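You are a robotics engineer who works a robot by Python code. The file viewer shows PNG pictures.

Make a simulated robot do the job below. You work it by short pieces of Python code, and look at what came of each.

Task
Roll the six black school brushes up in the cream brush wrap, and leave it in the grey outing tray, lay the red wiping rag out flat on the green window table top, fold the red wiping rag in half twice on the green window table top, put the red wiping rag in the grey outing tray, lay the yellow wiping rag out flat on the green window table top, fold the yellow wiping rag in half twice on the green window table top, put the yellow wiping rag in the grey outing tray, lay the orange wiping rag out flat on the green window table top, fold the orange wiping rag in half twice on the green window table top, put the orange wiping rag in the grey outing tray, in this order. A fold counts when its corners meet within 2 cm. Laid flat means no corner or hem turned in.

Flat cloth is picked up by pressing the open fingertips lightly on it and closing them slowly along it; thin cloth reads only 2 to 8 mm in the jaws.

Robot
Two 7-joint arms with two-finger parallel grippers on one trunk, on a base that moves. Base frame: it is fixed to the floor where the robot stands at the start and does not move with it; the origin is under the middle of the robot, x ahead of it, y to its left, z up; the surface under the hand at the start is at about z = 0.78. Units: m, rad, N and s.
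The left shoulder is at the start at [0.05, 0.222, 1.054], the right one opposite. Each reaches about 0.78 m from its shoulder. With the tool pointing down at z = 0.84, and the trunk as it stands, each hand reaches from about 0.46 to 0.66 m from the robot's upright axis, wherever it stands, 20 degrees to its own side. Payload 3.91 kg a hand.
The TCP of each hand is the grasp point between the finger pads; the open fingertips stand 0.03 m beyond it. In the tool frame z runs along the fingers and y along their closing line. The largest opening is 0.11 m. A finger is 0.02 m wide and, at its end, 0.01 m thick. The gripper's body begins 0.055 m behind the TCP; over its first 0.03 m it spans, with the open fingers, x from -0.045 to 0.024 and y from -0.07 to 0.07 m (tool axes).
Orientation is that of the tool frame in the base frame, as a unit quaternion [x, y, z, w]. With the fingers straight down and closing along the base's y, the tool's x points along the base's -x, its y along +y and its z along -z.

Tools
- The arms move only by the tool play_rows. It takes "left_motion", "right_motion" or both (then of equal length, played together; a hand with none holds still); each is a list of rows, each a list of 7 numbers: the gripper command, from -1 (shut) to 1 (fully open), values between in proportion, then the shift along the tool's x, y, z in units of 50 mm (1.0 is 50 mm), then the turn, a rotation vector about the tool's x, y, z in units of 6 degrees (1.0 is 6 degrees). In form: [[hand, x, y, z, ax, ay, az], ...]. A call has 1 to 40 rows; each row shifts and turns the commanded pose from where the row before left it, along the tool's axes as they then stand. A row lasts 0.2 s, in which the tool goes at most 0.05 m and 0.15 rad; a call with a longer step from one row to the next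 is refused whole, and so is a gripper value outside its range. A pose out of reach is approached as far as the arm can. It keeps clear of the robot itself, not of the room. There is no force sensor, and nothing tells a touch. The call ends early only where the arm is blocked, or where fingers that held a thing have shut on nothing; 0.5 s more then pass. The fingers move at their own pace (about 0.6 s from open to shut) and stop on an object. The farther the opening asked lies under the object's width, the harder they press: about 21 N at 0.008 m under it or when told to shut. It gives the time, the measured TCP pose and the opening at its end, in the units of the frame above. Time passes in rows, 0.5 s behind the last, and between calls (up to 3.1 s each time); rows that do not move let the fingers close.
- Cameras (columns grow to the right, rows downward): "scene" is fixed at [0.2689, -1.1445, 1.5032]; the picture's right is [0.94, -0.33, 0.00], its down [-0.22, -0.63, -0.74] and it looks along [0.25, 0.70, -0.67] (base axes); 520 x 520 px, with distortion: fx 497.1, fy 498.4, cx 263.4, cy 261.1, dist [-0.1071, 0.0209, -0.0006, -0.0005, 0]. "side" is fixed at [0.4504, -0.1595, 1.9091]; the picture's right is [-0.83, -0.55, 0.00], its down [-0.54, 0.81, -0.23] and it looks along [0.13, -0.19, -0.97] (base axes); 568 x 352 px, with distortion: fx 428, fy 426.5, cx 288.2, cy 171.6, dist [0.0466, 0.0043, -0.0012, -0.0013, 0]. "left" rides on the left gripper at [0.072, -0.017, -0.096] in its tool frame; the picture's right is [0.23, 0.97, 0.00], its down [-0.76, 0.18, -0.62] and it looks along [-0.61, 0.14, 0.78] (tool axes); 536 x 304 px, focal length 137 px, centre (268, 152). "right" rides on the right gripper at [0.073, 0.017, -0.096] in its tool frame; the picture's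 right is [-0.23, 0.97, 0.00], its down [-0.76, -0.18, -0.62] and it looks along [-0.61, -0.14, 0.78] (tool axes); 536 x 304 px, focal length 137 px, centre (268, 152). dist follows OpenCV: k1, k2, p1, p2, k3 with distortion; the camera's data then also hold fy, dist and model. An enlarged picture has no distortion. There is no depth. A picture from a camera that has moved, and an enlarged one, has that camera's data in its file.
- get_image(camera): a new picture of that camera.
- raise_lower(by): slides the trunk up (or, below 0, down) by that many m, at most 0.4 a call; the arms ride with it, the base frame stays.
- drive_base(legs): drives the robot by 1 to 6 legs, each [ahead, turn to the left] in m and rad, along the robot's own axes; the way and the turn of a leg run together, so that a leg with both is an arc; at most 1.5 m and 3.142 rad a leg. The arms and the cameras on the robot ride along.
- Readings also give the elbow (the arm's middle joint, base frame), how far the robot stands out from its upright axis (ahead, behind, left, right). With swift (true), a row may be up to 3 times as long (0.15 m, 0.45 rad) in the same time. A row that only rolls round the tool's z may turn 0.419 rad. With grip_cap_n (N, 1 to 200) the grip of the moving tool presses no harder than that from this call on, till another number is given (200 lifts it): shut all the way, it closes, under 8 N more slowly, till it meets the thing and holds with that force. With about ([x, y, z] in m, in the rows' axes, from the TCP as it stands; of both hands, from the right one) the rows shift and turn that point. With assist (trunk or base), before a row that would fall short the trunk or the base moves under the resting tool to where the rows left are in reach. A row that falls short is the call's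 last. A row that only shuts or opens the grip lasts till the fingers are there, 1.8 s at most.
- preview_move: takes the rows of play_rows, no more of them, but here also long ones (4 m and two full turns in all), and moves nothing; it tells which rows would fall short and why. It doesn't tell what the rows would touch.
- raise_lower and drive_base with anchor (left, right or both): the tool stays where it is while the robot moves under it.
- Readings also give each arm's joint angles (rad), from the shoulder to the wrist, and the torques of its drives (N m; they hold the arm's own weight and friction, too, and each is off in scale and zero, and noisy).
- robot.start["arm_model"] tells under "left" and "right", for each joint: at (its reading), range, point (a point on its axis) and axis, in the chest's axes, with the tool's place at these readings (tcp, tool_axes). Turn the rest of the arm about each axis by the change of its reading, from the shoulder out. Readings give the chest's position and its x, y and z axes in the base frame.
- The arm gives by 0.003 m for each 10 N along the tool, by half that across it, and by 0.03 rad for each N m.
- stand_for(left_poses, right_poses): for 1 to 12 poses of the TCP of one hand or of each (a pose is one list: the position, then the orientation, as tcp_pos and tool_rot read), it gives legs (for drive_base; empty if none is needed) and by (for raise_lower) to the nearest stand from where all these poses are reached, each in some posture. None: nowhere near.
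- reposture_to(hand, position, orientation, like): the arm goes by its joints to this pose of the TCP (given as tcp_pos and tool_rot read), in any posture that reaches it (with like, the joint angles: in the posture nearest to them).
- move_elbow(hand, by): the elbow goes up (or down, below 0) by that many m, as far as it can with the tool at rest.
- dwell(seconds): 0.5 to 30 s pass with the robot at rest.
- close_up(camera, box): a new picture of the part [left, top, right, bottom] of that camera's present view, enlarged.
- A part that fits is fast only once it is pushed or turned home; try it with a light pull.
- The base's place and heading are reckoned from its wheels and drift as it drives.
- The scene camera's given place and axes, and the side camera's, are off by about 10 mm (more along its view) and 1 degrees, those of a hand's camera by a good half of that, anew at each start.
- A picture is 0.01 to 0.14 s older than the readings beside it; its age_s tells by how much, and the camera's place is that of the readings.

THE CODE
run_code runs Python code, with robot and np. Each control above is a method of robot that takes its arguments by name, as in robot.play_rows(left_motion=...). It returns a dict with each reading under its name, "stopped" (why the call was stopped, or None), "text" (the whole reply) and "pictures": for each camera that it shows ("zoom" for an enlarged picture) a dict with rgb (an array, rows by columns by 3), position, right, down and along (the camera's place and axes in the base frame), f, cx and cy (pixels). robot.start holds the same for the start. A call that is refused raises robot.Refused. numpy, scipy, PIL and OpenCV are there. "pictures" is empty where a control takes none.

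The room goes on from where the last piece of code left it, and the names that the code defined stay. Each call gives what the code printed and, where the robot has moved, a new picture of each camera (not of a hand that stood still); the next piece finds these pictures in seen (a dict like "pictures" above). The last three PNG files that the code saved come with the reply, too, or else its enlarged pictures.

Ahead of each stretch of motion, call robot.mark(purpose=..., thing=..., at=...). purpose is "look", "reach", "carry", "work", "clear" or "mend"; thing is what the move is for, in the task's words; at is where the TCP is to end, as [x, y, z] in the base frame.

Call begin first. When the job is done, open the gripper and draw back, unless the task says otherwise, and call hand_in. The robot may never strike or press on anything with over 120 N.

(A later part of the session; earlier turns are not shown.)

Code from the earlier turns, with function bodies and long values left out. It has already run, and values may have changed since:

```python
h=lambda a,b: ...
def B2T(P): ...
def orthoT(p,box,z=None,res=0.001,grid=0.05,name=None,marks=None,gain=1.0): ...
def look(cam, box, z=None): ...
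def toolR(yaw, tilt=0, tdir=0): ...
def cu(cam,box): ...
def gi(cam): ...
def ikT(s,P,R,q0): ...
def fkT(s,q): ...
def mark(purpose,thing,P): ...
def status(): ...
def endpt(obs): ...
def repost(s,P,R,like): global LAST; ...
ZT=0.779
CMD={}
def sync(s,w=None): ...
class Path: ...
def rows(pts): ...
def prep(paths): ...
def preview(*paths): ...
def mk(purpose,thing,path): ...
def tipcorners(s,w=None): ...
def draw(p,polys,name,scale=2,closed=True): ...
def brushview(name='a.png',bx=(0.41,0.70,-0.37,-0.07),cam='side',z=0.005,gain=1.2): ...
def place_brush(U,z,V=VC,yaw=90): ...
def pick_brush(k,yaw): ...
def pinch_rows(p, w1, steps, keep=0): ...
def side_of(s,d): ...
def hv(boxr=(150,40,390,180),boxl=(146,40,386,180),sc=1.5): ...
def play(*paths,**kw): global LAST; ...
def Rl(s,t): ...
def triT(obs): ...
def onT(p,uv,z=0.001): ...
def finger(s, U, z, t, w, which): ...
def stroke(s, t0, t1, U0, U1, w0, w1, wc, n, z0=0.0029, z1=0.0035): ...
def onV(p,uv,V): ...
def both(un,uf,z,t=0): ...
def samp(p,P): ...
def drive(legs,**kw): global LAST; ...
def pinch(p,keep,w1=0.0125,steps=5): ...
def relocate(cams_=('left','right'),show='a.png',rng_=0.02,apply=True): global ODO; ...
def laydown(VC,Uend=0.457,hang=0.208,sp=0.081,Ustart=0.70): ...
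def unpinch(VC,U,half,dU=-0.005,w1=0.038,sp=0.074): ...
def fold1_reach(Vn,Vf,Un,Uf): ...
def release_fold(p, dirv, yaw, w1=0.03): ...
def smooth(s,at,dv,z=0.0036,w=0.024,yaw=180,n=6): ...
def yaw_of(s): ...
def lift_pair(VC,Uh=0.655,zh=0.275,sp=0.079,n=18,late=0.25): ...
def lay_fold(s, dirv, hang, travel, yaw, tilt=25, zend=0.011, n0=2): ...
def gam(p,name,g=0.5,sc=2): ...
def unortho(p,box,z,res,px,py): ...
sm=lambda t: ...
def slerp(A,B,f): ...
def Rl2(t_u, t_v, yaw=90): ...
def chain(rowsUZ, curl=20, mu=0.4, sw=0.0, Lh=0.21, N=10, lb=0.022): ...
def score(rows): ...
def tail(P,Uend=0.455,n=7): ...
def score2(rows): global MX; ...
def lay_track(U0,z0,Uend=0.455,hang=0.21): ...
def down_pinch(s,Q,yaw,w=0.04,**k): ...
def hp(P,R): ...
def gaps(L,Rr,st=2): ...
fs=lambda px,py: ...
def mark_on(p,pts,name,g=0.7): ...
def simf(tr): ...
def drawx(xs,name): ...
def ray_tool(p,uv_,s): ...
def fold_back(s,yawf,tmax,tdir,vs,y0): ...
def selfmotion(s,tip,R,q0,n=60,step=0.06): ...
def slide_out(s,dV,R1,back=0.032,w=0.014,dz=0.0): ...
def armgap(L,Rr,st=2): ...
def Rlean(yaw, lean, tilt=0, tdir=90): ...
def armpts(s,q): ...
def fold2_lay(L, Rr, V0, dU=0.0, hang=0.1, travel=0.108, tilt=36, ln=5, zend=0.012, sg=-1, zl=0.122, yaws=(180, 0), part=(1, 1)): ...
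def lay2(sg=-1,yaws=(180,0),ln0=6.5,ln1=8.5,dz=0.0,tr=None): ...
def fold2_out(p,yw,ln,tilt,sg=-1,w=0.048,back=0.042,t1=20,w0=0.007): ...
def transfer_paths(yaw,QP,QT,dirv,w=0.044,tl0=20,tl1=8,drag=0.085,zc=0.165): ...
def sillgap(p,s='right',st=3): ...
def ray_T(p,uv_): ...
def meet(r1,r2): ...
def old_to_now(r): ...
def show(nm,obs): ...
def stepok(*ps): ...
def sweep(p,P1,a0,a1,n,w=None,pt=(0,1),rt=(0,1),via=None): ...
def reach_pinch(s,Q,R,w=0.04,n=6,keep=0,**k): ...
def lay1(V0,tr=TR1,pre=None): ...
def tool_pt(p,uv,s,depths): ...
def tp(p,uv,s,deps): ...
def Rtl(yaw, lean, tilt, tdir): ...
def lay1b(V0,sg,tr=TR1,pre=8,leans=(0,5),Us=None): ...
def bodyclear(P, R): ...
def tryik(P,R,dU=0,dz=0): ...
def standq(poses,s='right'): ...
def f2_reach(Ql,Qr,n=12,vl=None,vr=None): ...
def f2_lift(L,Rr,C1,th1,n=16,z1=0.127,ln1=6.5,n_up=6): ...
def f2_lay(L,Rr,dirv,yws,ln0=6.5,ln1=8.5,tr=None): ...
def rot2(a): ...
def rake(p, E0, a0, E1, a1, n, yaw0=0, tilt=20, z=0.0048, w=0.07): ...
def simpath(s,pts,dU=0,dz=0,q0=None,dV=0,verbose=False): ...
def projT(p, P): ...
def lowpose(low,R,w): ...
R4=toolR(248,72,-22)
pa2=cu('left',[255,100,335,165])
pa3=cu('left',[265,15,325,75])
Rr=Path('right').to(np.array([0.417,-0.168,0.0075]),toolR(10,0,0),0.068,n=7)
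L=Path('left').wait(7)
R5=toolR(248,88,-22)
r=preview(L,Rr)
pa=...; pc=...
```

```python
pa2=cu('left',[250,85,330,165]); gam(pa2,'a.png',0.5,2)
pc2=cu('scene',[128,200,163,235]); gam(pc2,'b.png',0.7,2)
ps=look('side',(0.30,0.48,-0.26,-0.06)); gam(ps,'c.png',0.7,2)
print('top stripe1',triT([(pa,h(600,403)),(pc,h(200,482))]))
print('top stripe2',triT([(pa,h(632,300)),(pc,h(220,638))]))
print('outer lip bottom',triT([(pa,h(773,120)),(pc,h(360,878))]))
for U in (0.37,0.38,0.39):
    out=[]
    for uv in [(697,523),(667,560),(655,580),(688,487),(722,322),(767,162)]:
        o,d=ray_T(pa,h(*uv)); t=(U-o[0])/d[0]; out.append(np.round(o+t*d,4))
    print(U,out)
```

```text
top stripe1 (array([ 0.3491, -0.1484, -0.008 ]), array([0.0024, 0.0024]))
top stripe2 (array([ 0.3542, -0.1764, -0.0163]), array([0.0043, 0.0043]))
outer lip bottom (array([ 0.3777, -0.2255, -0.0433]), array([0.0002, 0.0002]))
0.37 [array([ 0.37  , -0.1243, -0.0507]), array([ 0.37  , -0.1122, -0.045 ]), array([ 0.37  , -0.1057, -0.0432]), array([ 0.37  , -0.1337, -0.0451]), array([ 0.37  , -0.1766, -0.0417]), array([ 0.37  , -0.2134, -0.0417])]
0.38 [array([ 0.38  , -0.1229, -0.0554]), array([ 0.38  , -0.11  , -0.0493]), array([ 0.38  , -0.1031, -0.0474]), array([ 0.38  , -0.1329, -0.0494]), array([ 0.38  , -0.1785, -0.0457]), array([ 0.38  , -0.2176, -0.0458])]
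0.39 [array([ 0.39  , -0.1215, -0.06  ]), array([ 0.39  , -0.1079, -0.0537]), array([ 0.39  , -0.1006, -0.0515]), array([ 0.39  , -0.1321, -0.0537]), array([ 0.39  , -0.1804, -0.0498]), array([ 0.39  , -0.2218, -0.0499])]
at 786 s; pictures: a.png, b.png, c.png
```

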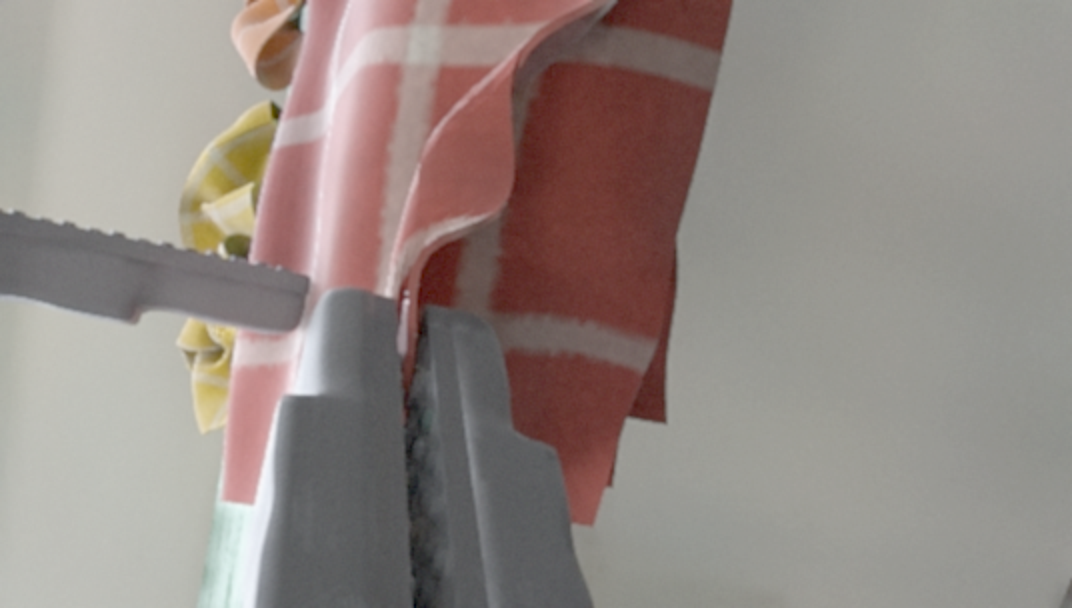

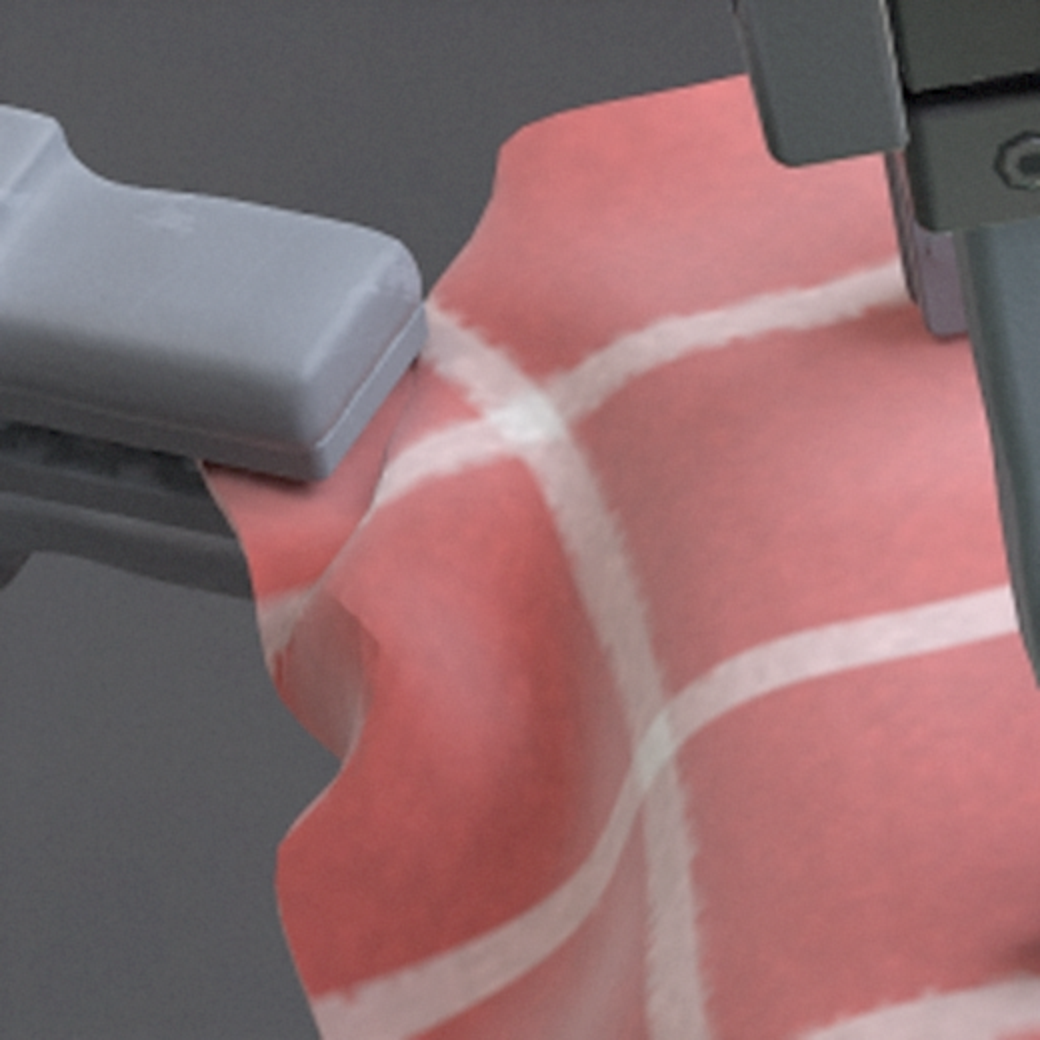

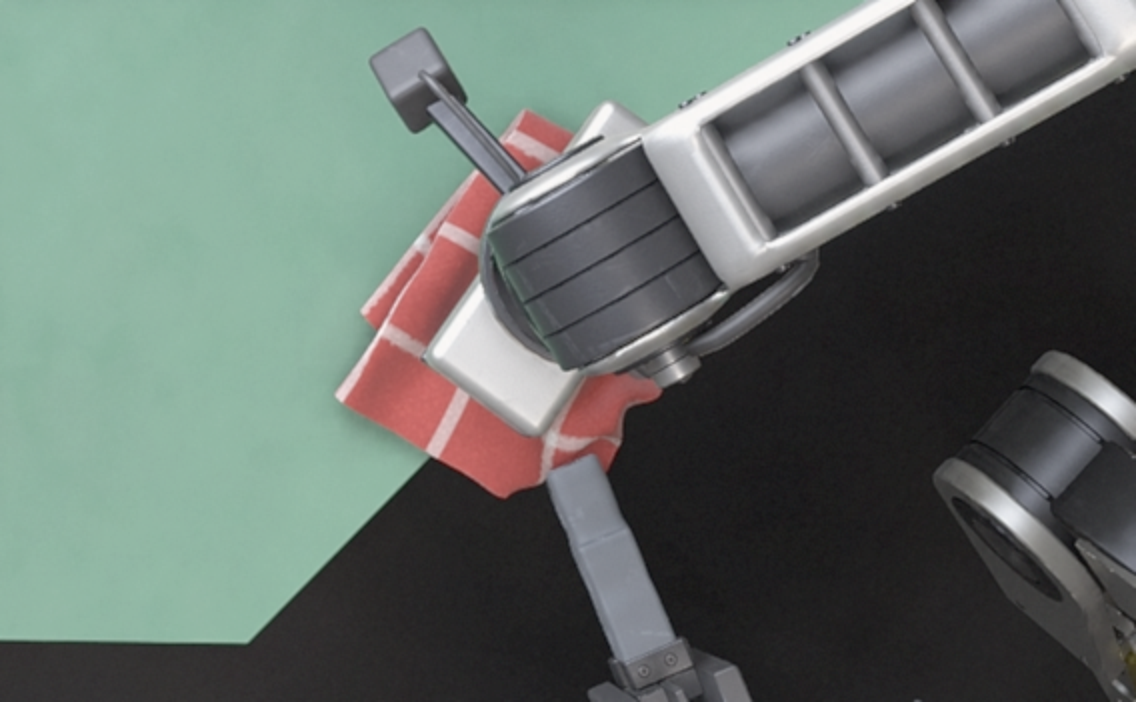

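```python
sync('left',0.0)
Rr=Path('right').to(np.array([0.417,-0.168,0.0045]),toolR(10,0,0),0.068,n=2)
L=Path('left').wait(2)
R5=toolR(248,82,-22)
L.to(np.array([0.350,-0.101,-0.003]),R5,0.0,n=8); Rr.wait(8)
r=preview(L,Rr); print(armgap(L,Rr,3))
if 'every row' in r['text']:
    mk('mend','red wiping rag',L); play(L,Rr)
    pa=cu('left',[205,20,335,160]); gam(pa,'a.png',0.6,2)
    ps=look('side',(0.30,0.48,-0.26,-0.06)); gam(ps,'b.png',0.7,2)
    pc=cu('scene',[120,175,210,265]); gam(pc,'c.png',0.8,2)
```

```text
10 rows: every row is in reach
(0, 100, (0.07)) (3, 100, (0.07)) (6, 104, (0.07)) (9, 109, (0.07)) (10, 110, (0.07))
[-0.4   0.67 -0.59  2.31 -0.97 -0.46  2.83] [ 1.73  0.06 -1.93  1.43 -1.36  1.25  1.14]
(array([-0.4008,  0.6683, -0.588 ,  2.3057, -0.9707, -0.4585,  2.8315]), array([ 1.7283,  0.0647, -1.9344,  1.4325, -1.3561,  1.2484,  1.1408]))
left tip [ 0.3508 -0.1017 -0.0029] err mm [ 0.8 -0.7  0.1] rot err [-0.1 -0.1  0.3] w 0.0025 q [-0.46  0.57 -0.5   2.3  -0.88 -0.37  2.68] tq [-0.43, 1.76, 1.93, 5.37]
right tip [ 0.4162 -0.1675  0.0053] err mm [-0.8  0.5  0.8] rot err [0.3 0.1 0.1] w 0.0685 q [ 1.73  0.07 -1.93  1.44 -1.36  1.24  1.14] tq [13.14, 1.28, 4.91, -1.22]
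at 789 s; pictures: scene, left, side, a.png, b.png, c.png
```

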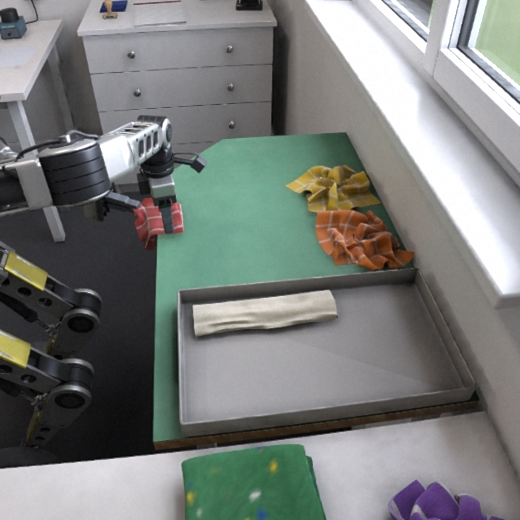

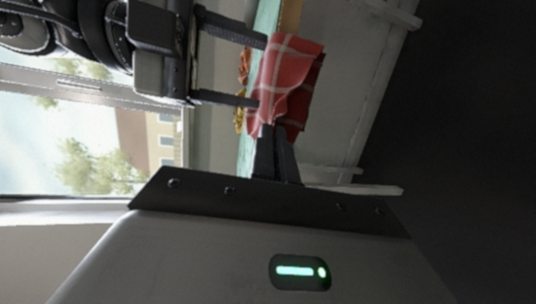

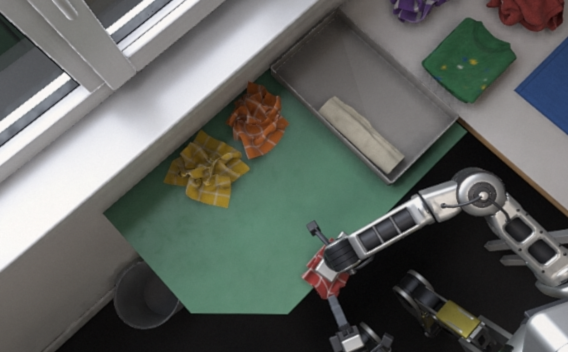

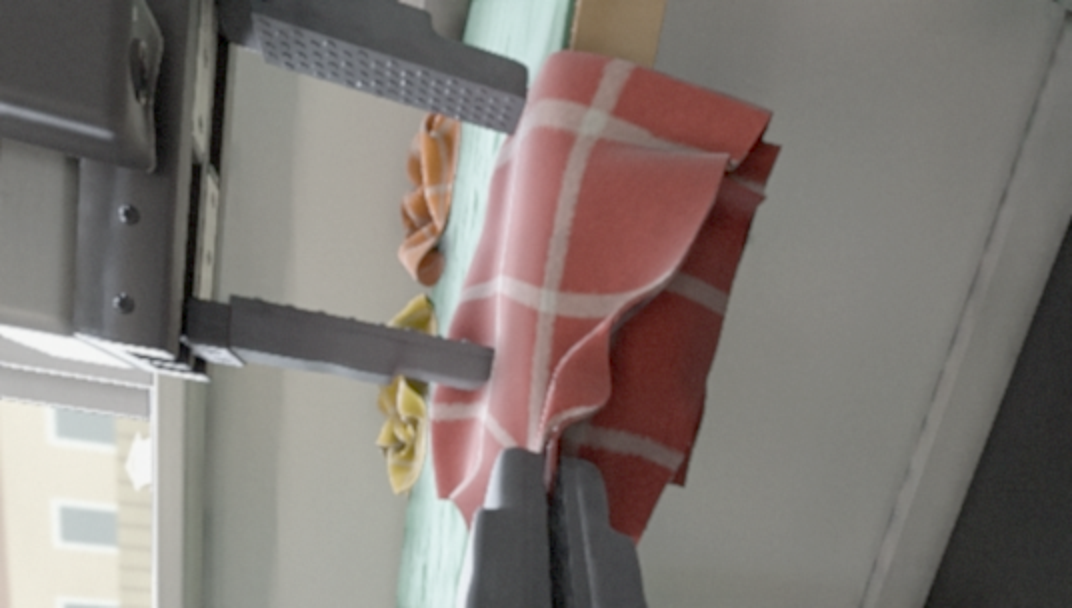

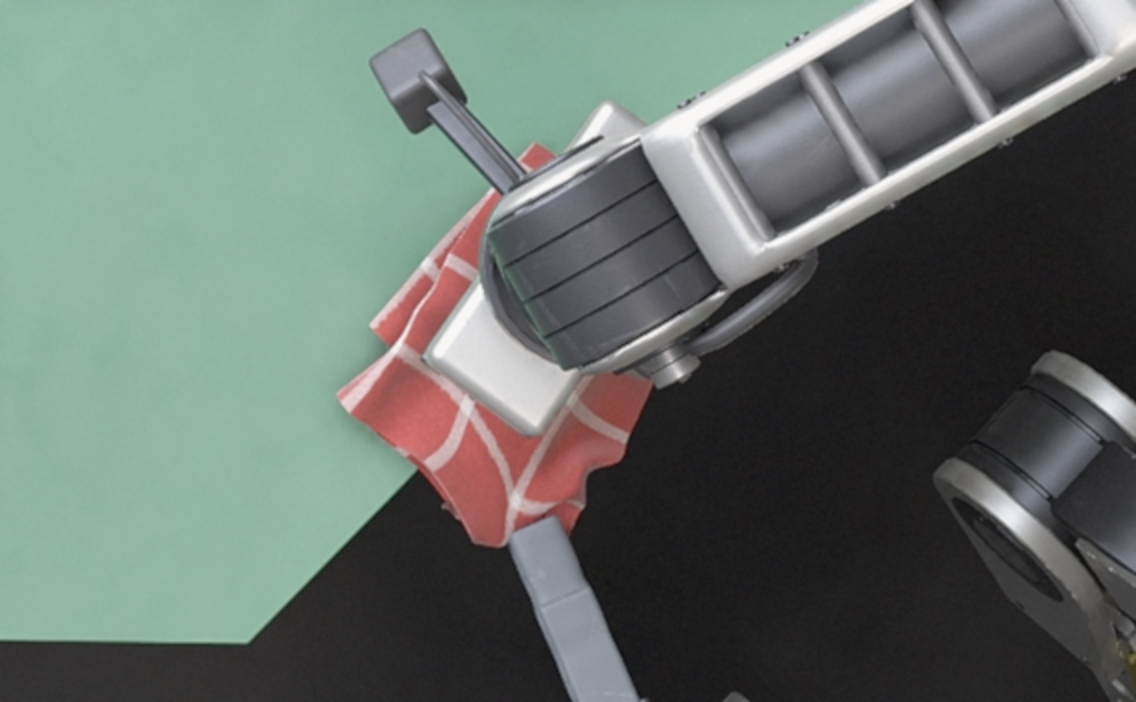

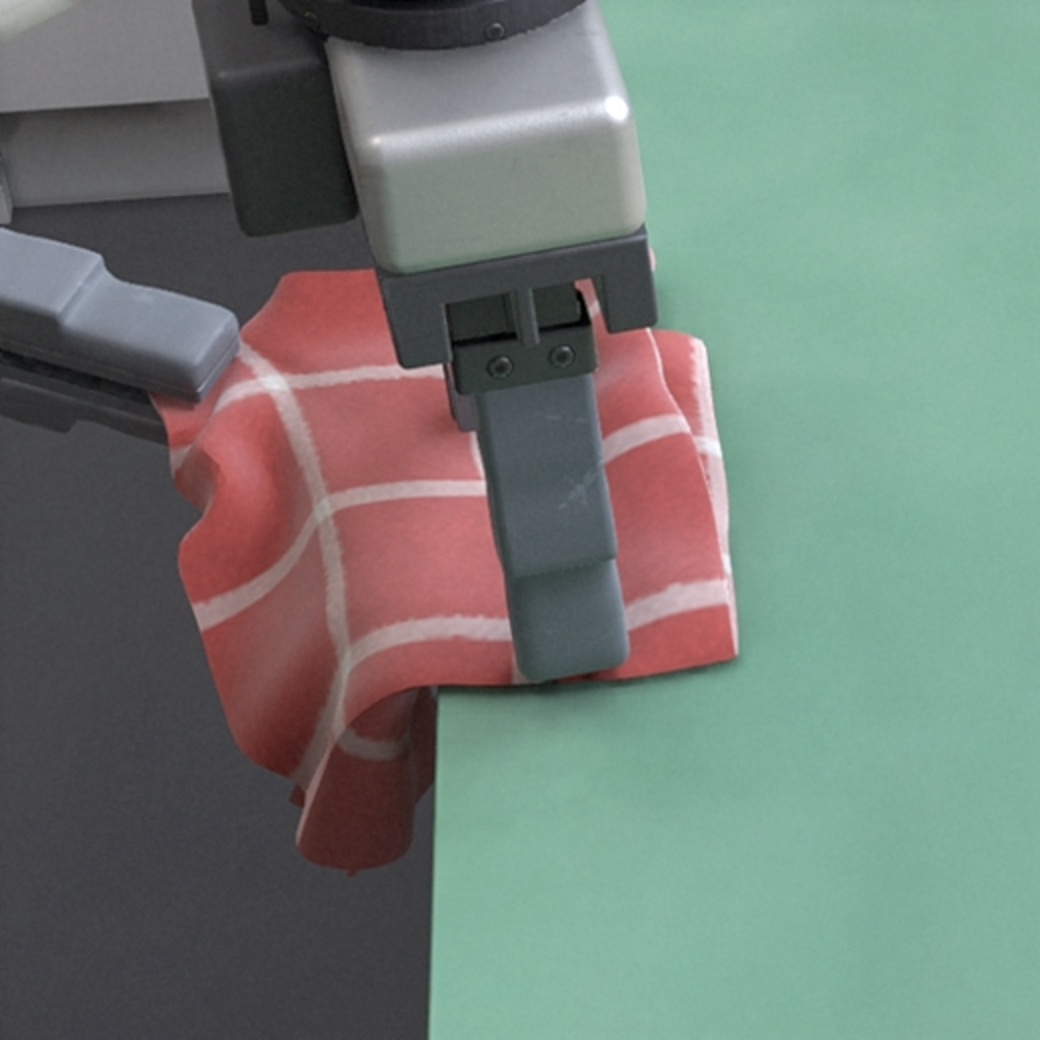

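```python
sync('left',0.0)
Rr=Path('right').to(np.array([0.464,-0.168,0.0045]),toolR(10,0,0),0.068,n=9)
R6=toolR(248,74,-22)
L=Path('left').to(np.array([0.393,-0.120,0.018]),R6,0.0,n=9,via=[np.array([0.368,-0.112,0.014])])
print([bodyclear(a[0],a[1]) for a in L.pts][-1])
r=preview(L,Rr); print(armgap(L,Rr,3))
if 'every row' in r['text']:
    mk('mend','red wiping rag',L); play(L,Rr)
    pa=cu('left',[205,20,335,160]); gam(pa,'a.png',0.6,2)
    ps=look('side',(0.33,0.53,-0.26,-0.06)); gam(ps,'b.png',0.7,2)
    pc=cu('scene',[130,175,220,265]); gam(pc,'c.png',0.8,2)
```

```text
0.07154440860315608
9 rows: every row is in reach
(0, 109, (0.07)) (3, 104, (0.08)) (6, 98, (0.1)) (9, 92, (0.1))
[-0.06  0.67 -0.72  2.35 -0.4  -0.76  2.44] [ 1.68  0.01 -1.92  1.19 -1.33  1.29  0.96]
(array([-0.0636,  0.6678, -0.7166,  2.3489, -0.4042, -0.7599,  2.4408]), array([ 1.6834,  0.0094, -1.9241,  1.1895, -1.3271,  1.291 ,  0.9624]))
left tip [ 0.3917 -0.1203  0.0173] err mm [-1.3 -0.3 -0.7] rot err [ 0.1  0.2 -0.1] w 0.0025 q [-0.08  0.66 -0.71  2.35 -0.39 -0.76  2.42] tq [2.92, 2.74, 2.37, 5.75]
right tip [ 0.4632 -0.1675  0.0051] err mm [-0.8  0.5  0.6] rot err [0.3 0.1 0.2] w 0.0685 q [ 1.68  0.01 -1.92  1.19 -1.33  1.29  0.96] tq [13.85, 1.09, 4.81, -1.08]
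at 792 s; pictures: scene, right, left, side, a.png, b.png, c.png
```

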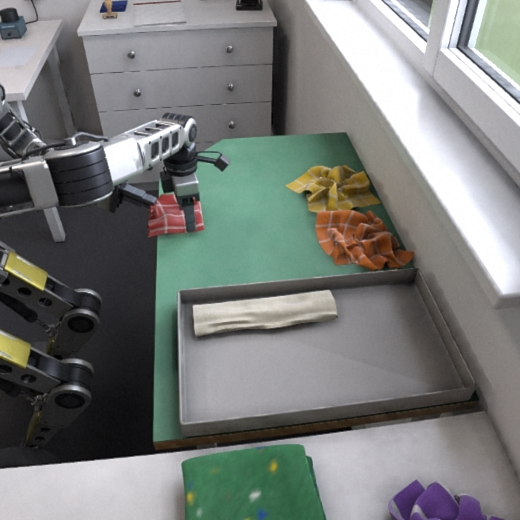

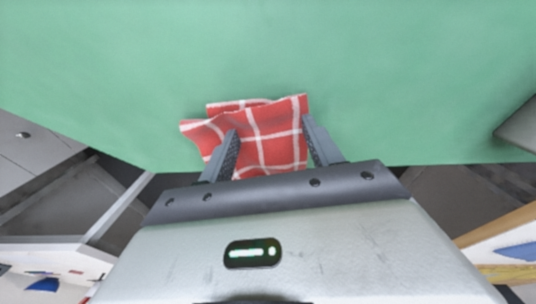

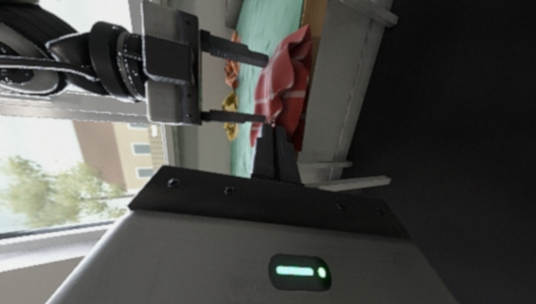

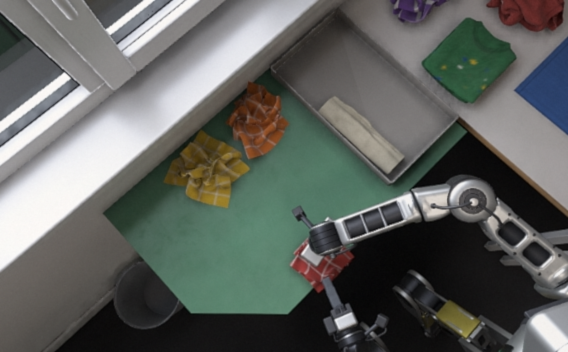

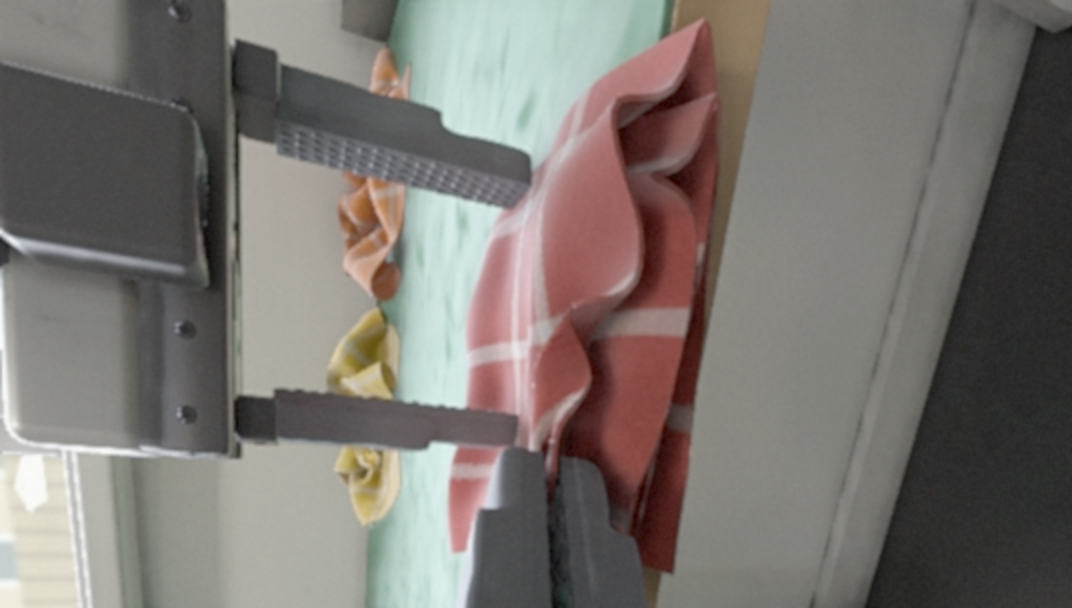

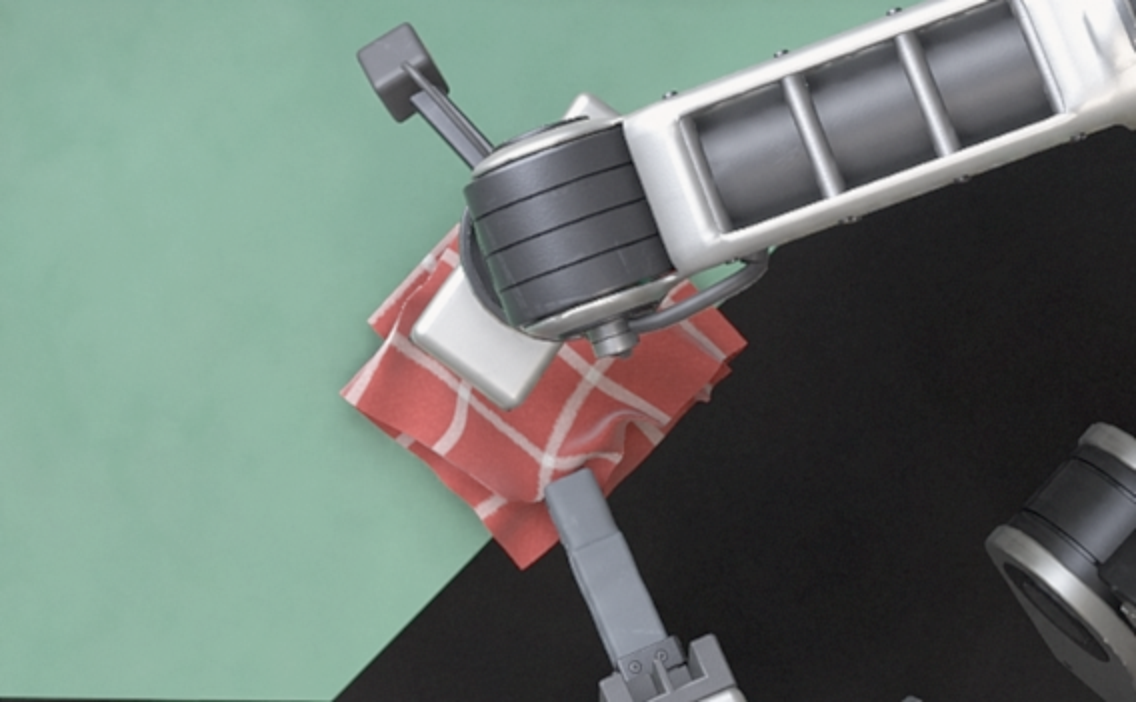

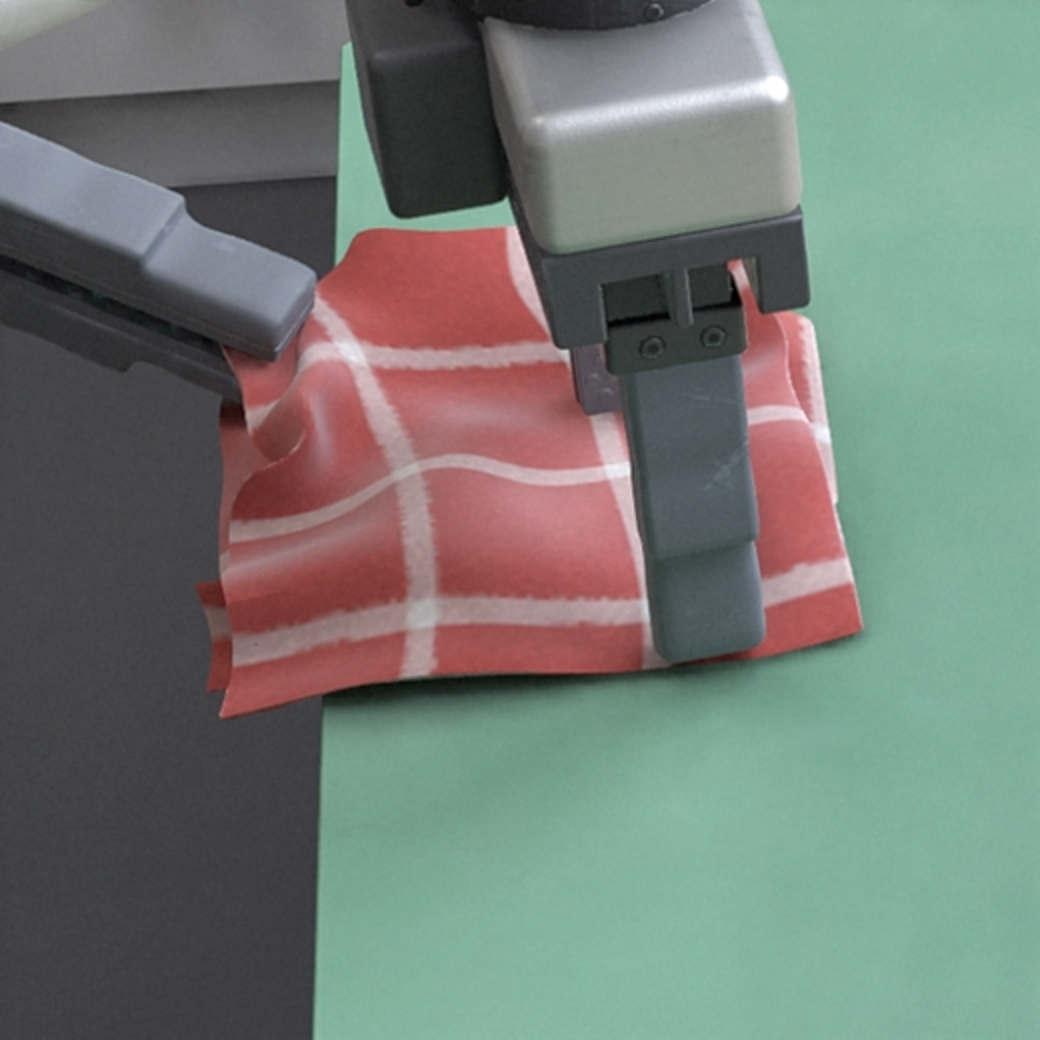

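```python
P,R,w=CMD['left']; lowc=P.copy()
dh=np.array([np.cos(np.radians(-22)),np.sin(np.radians(-22)),0])
L=Path('left')
for w_ in (0.012,0.024,0.036): L.add(lowpose(lowc+np.array([0,0,-0.001]),R,w_),R,w_)
L.to(lowpose(lowc-dh*0.05+np.array([0,-0.008,-0.006]),R,0.04),R,0.04,n=6)
Rr=Path('right').wait(8).to(np.array([0.455,-0.168,0.06]),toolR(10,0,0),0.085,n=5)
L.wait(4)
r=preview(L,Rr); print(armgap(L,Rr,3))
if 'every row' in r['text']:
    mk('clear','red wiping rag',L); play(L,Rr)
    pa=cu('left',[205,20,335,160]); gam(pa,'a.png',0.6,2)
    pb=cu('right',[195,50,345,175]); gam(pb,'b.png',0.9,2)
    pc=cu('scene',[130,175,220,265]); gam(pc,'c.png',0.8,2)
```

```text
13 rows: every row is in reach
(0, 92, (0.1)) (3, 87, (0.12)) (6, 110, (0.12)) (9, 130, (0.11), 'X') (12, 126, (0.11), 'X') (13, 127, (0.11), 'X')
[-0.2   0.73 -0.7   2.47 -0.51 -0.78  2.49] [ 1.78  0.04 -1.86  1.25 -1.27  1.38  0.99]
(array([-0.2001,  0.7332, -0.7048,  2.4733, -0.5112, -0.7762,  2.4907]), array([ 1.7837,  0.0403, -1.8637,  1.2544, -1.2748,  1.3752,  0.9901]))
left tip [ 0.3515 -0.1113  0.0308] err mm [-0.2  0.  -0.4] rot err [ 0.1  0.2 -0.1] w 0.0384 q [-0.22  0.72 -0.68  2.49 -0.48 -0.78  2.45] tq [2.0, 2.26, 1.95, 5.51]
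right tip [ 0.4544 -0.167   0.06  ] err mm [-0.6  1.   0. ] rot err [ 0.1 -0.1  0.1] w 0.0853 q [ 1.78  0.04 -1.86  1.26 -1.28  1.38  1.  ] tq [14.53, 1.57, 5.49, -1.24]
at 794 s; pictures: scene, right, left, side, a.png, b.png, c.png
```

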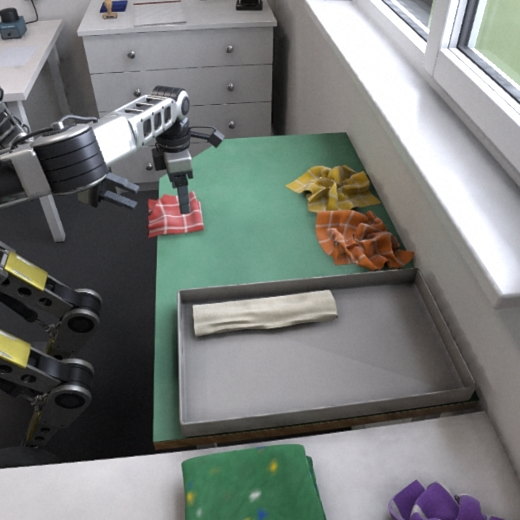

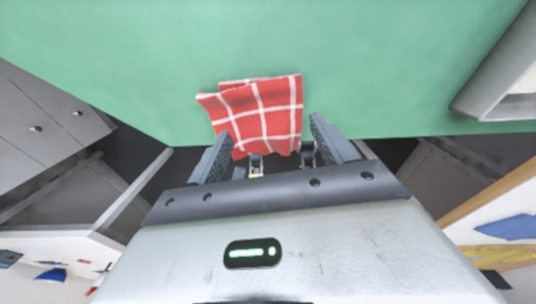

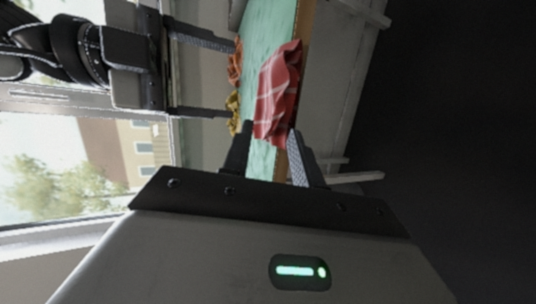

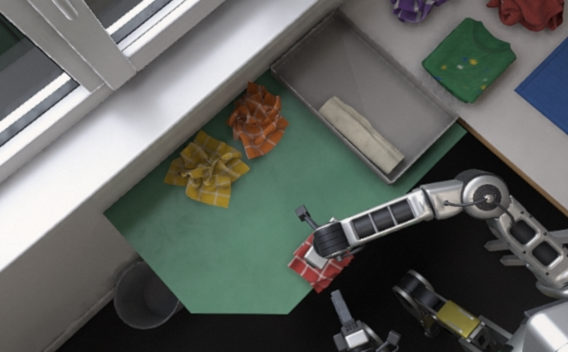

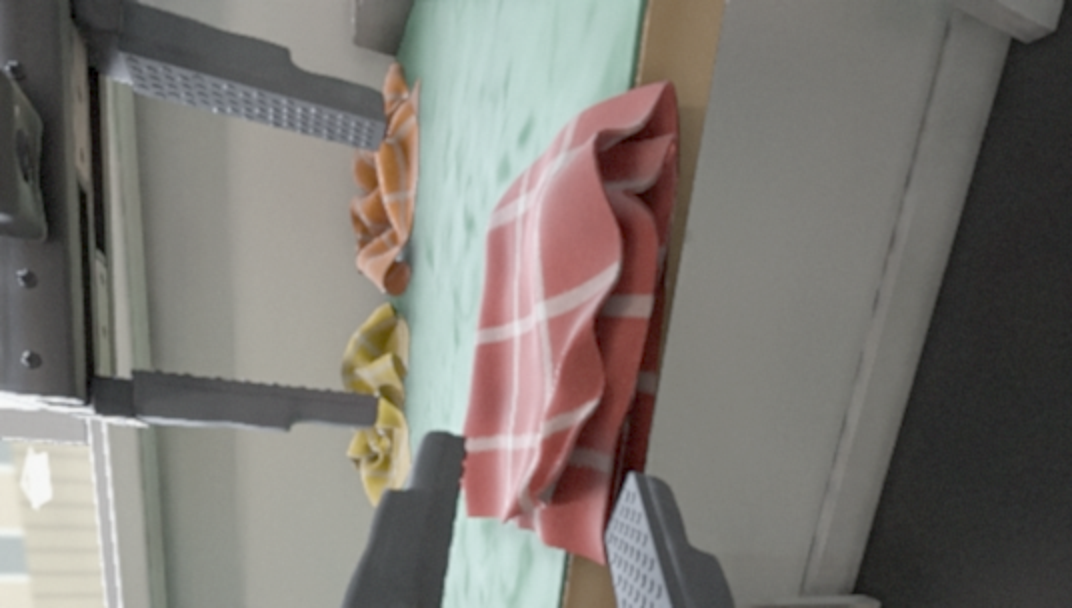

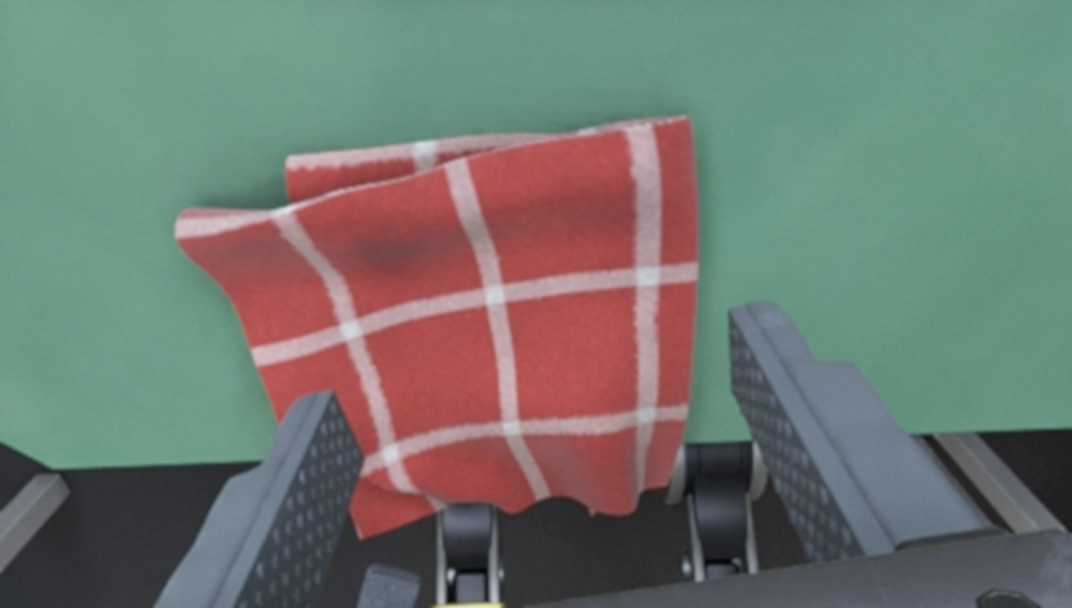

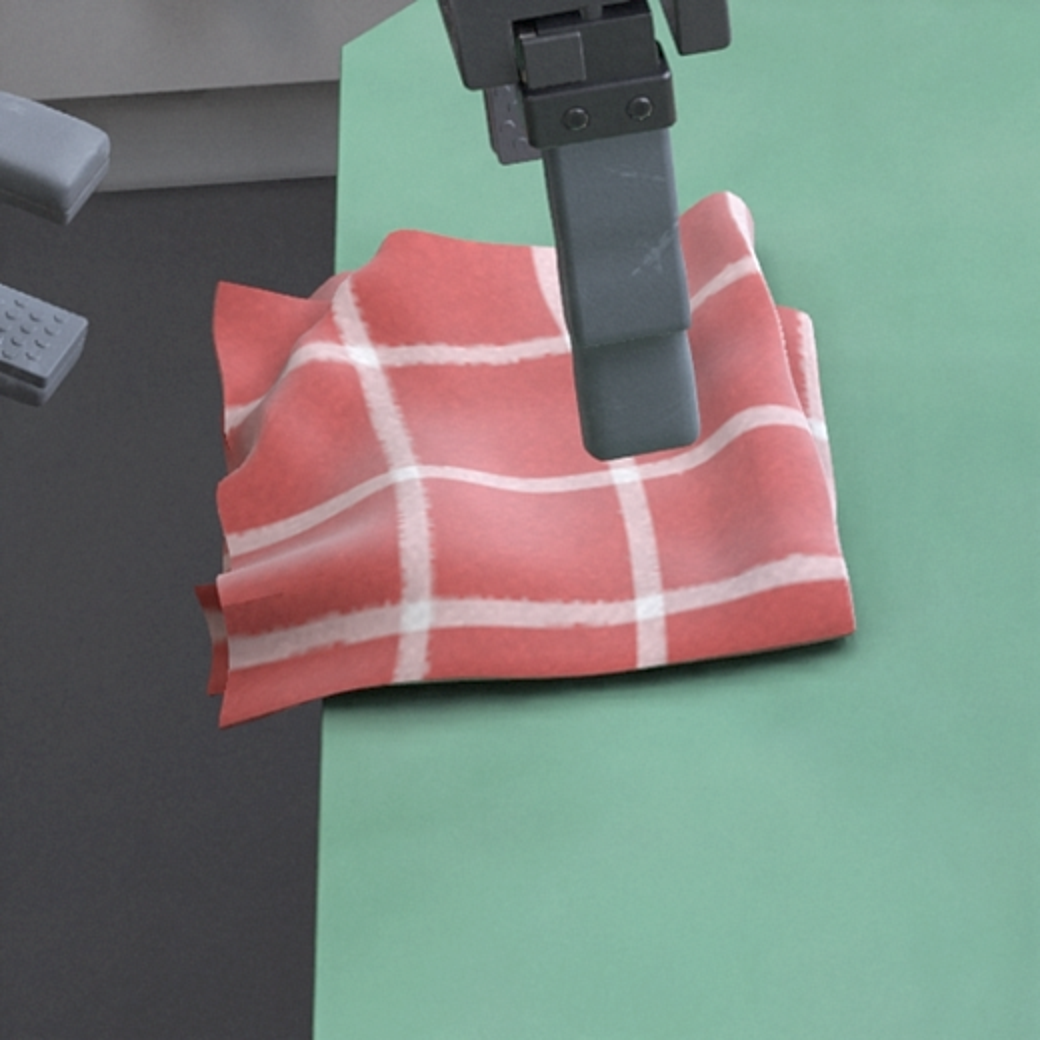

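```python
print('c3',triT([(pb,h(361,538)),(pc,h(218,282))]))
print('upper spine end',triT([(pb,h(178,225)),(pc,h(728,195))]), triT([(pb,h(178,225)),(pa,h(468,516))]))
print('lower spine end',triT([(pb,h(287,160)),(pc,h(810,313))]), onT(pb,h(287,160),0.004))
print('O',triT([(pb,h(689,117)),(pc,h(855,630))]))
print('lip',triT([(pa,h(668,82)),(pc,h(222,727))]))
pa2=cu('left',[250,100,320,160]); gam(pa2,'a.png',0.5,2)
ps=look('side',(0.33,0.53,-0.26,-0.06)); gam(ps,'b.png',0.7,2)
orthoT(gi('right'),(0.34,0.54,-0.26,-0.05),z=ZT+0.008,res=0.0003,grid=0.02,name='c.png')
```

```text
c3 (array([ 0.3781, -0.1045,  0.0226]), array([0.0001, 0.0001]))
upper spine end (array([ 0.4797, -0.0755,  0.014 ]), array([0.0008, 0.0008])) (array([ 0.4797, -0.0739,  0.0117]), array([0.0007, 0.0007]))
lower spine end (array([ 0.4933, -0.1056,  0.0056]), array([0.0006, 0.0006])) [ 0.4924 -0.1049  0.004 ]
O (array([ 0.4981, -0.2069,  0.0058]), array([0.0006, 0.0006]))
lip (array([ 0.3789, -0.2122, -0.0022]), array([0.0004, 0.0004]))
at 794 s; pictures: a.png, b.png, c.png
```

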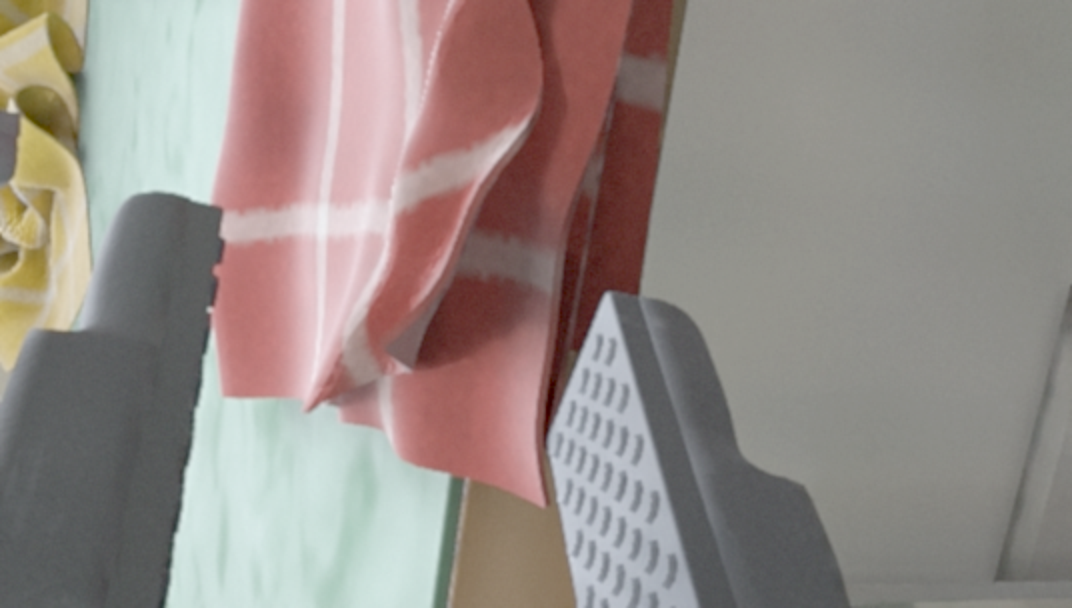

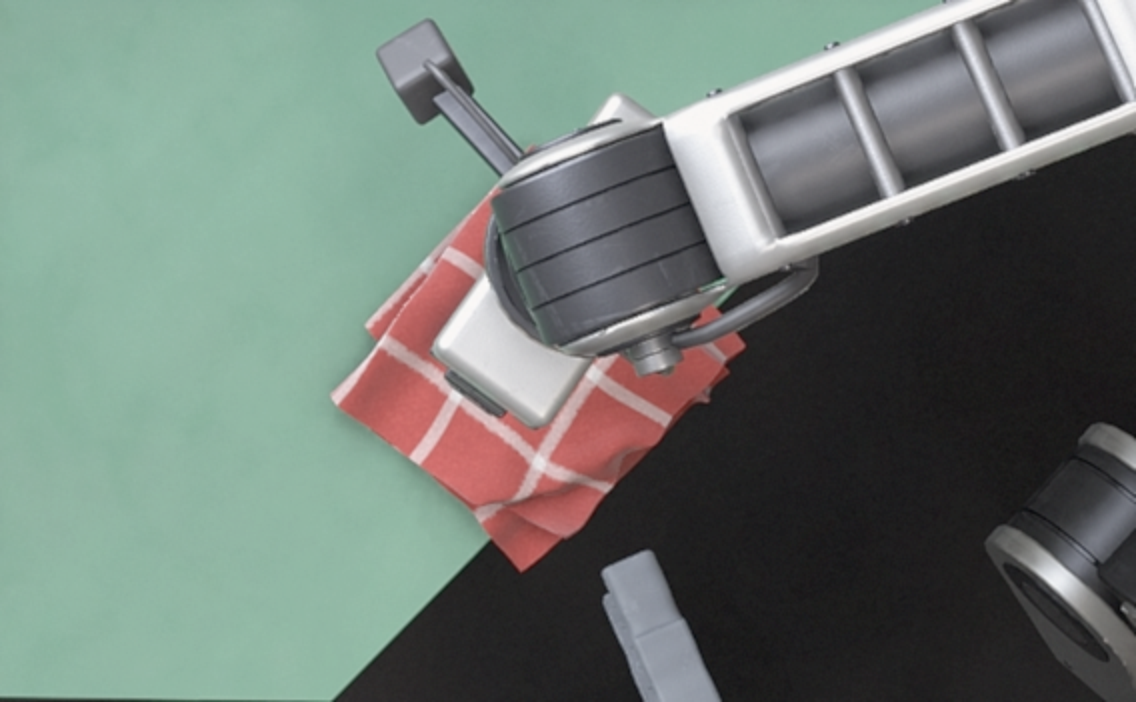

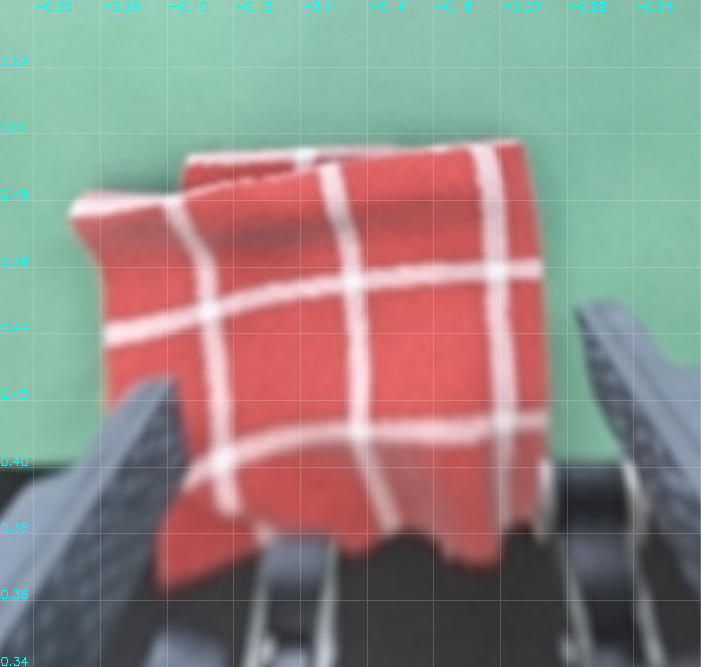

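```python
C0=np.array([0.445,-0.160,0.005])
Rr=Path('right').to(C0,toolR(8,0,0),0.064,n=6)
for k in range(1,15):
    s=sm(k/14) if 'sm' in globals() else k/14
    Rr.add(C0+np.array([0.002,0,0])*s,toolR(8+68*s,0,0),0.064)
Rr.wait(1).to(np.array([0.47,-0.20,0.075]),toolR(50,0,0),0.085,n=7,via=[np.array([0.45,-0.163,0.04])])
L=Path('left').to(np.array([0.332,-0.131,0.008]),toolR(256,76,-14),0.042,n=7)
L.wait(len(Rr.pts)-len(L.pts))
print(sm(0.25),sm(0.5))
r=preview(L,Rr); print(armgap(L,Rr,3))
```

```text
0.15625 0.5
28 rows: every row is in reach
(0, 127, (0.11), 'X') (3, 128, (0.11)) (6, 132, (0.09)) (9, 130, (0.09)) (12, 119, (0.09)) (15, 118, (0.09)) (18, 119, (0.09)) (21, 121, (0.09)) (24, 130, (0.09)) (27, 158, (0.09)) (28, 164, (0.09))
[-0.38  0.48 -0.76  2.4  -0.88 -0.78  2.52] [ 1.79  0.13 -1.82  1.27 -1.3   1.43  0.23]
(array([-0.3773,  0.4843, -0.7561,  2.398 , -0.8815, -0.7792,  2.5224]), array([ 1.7851,  0.1284, -1.821 ,  1.2706, -1.2993,  1.4269,  0.2344]))
at 794 s; pictures: scene, side
```

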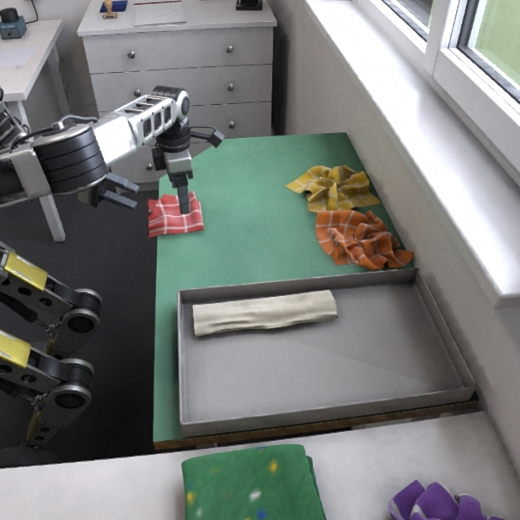

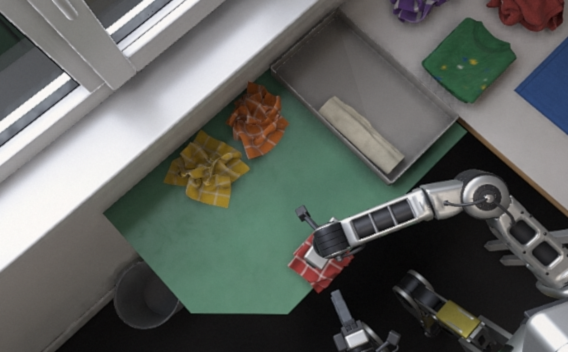

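```python
Rr.pts=Rr.pts[:21]; L.pts=L.pts[:21]
mk('mend','red wiping rag',Rr); play(L,Rr)
pa=cu('left',[205,20,335,180]); gam(pa,'a.png',0.6,2)
ps=look('side',(0.33,0.53,-0.26,-0.06)); gam(ps,'b.png',0.7,2)
pc=cu('scene',[130,175,220,265]); gam(pc,'c.png',0.8,2)
```

```text
left tip [ 0.3312 -0.1309  0.0079] err mm [-0.8  0.1 -0.1] rot err [-0.1  0.4 -0. ] w 0.0415 q [-0.04  0.7  -1.1   2.4  -0.91 -1.07  2.79] tq [1.98, 1.95, 1.41, 5.78]
right tip [ 0.4465 -0.1592  0.0053] err mm [-0.5  0.8  0.3] rot err [ 0.1  0.2 -0.1] w 0.0642 q [ 1.65  0.02 -1.85  1.25 -1.4   1.34 -0.12] tq [13.86, 0.77, 5.19, -0.15]
at 800 s; pictures: scene, right, left, side, a.png, b.png, c.png
```

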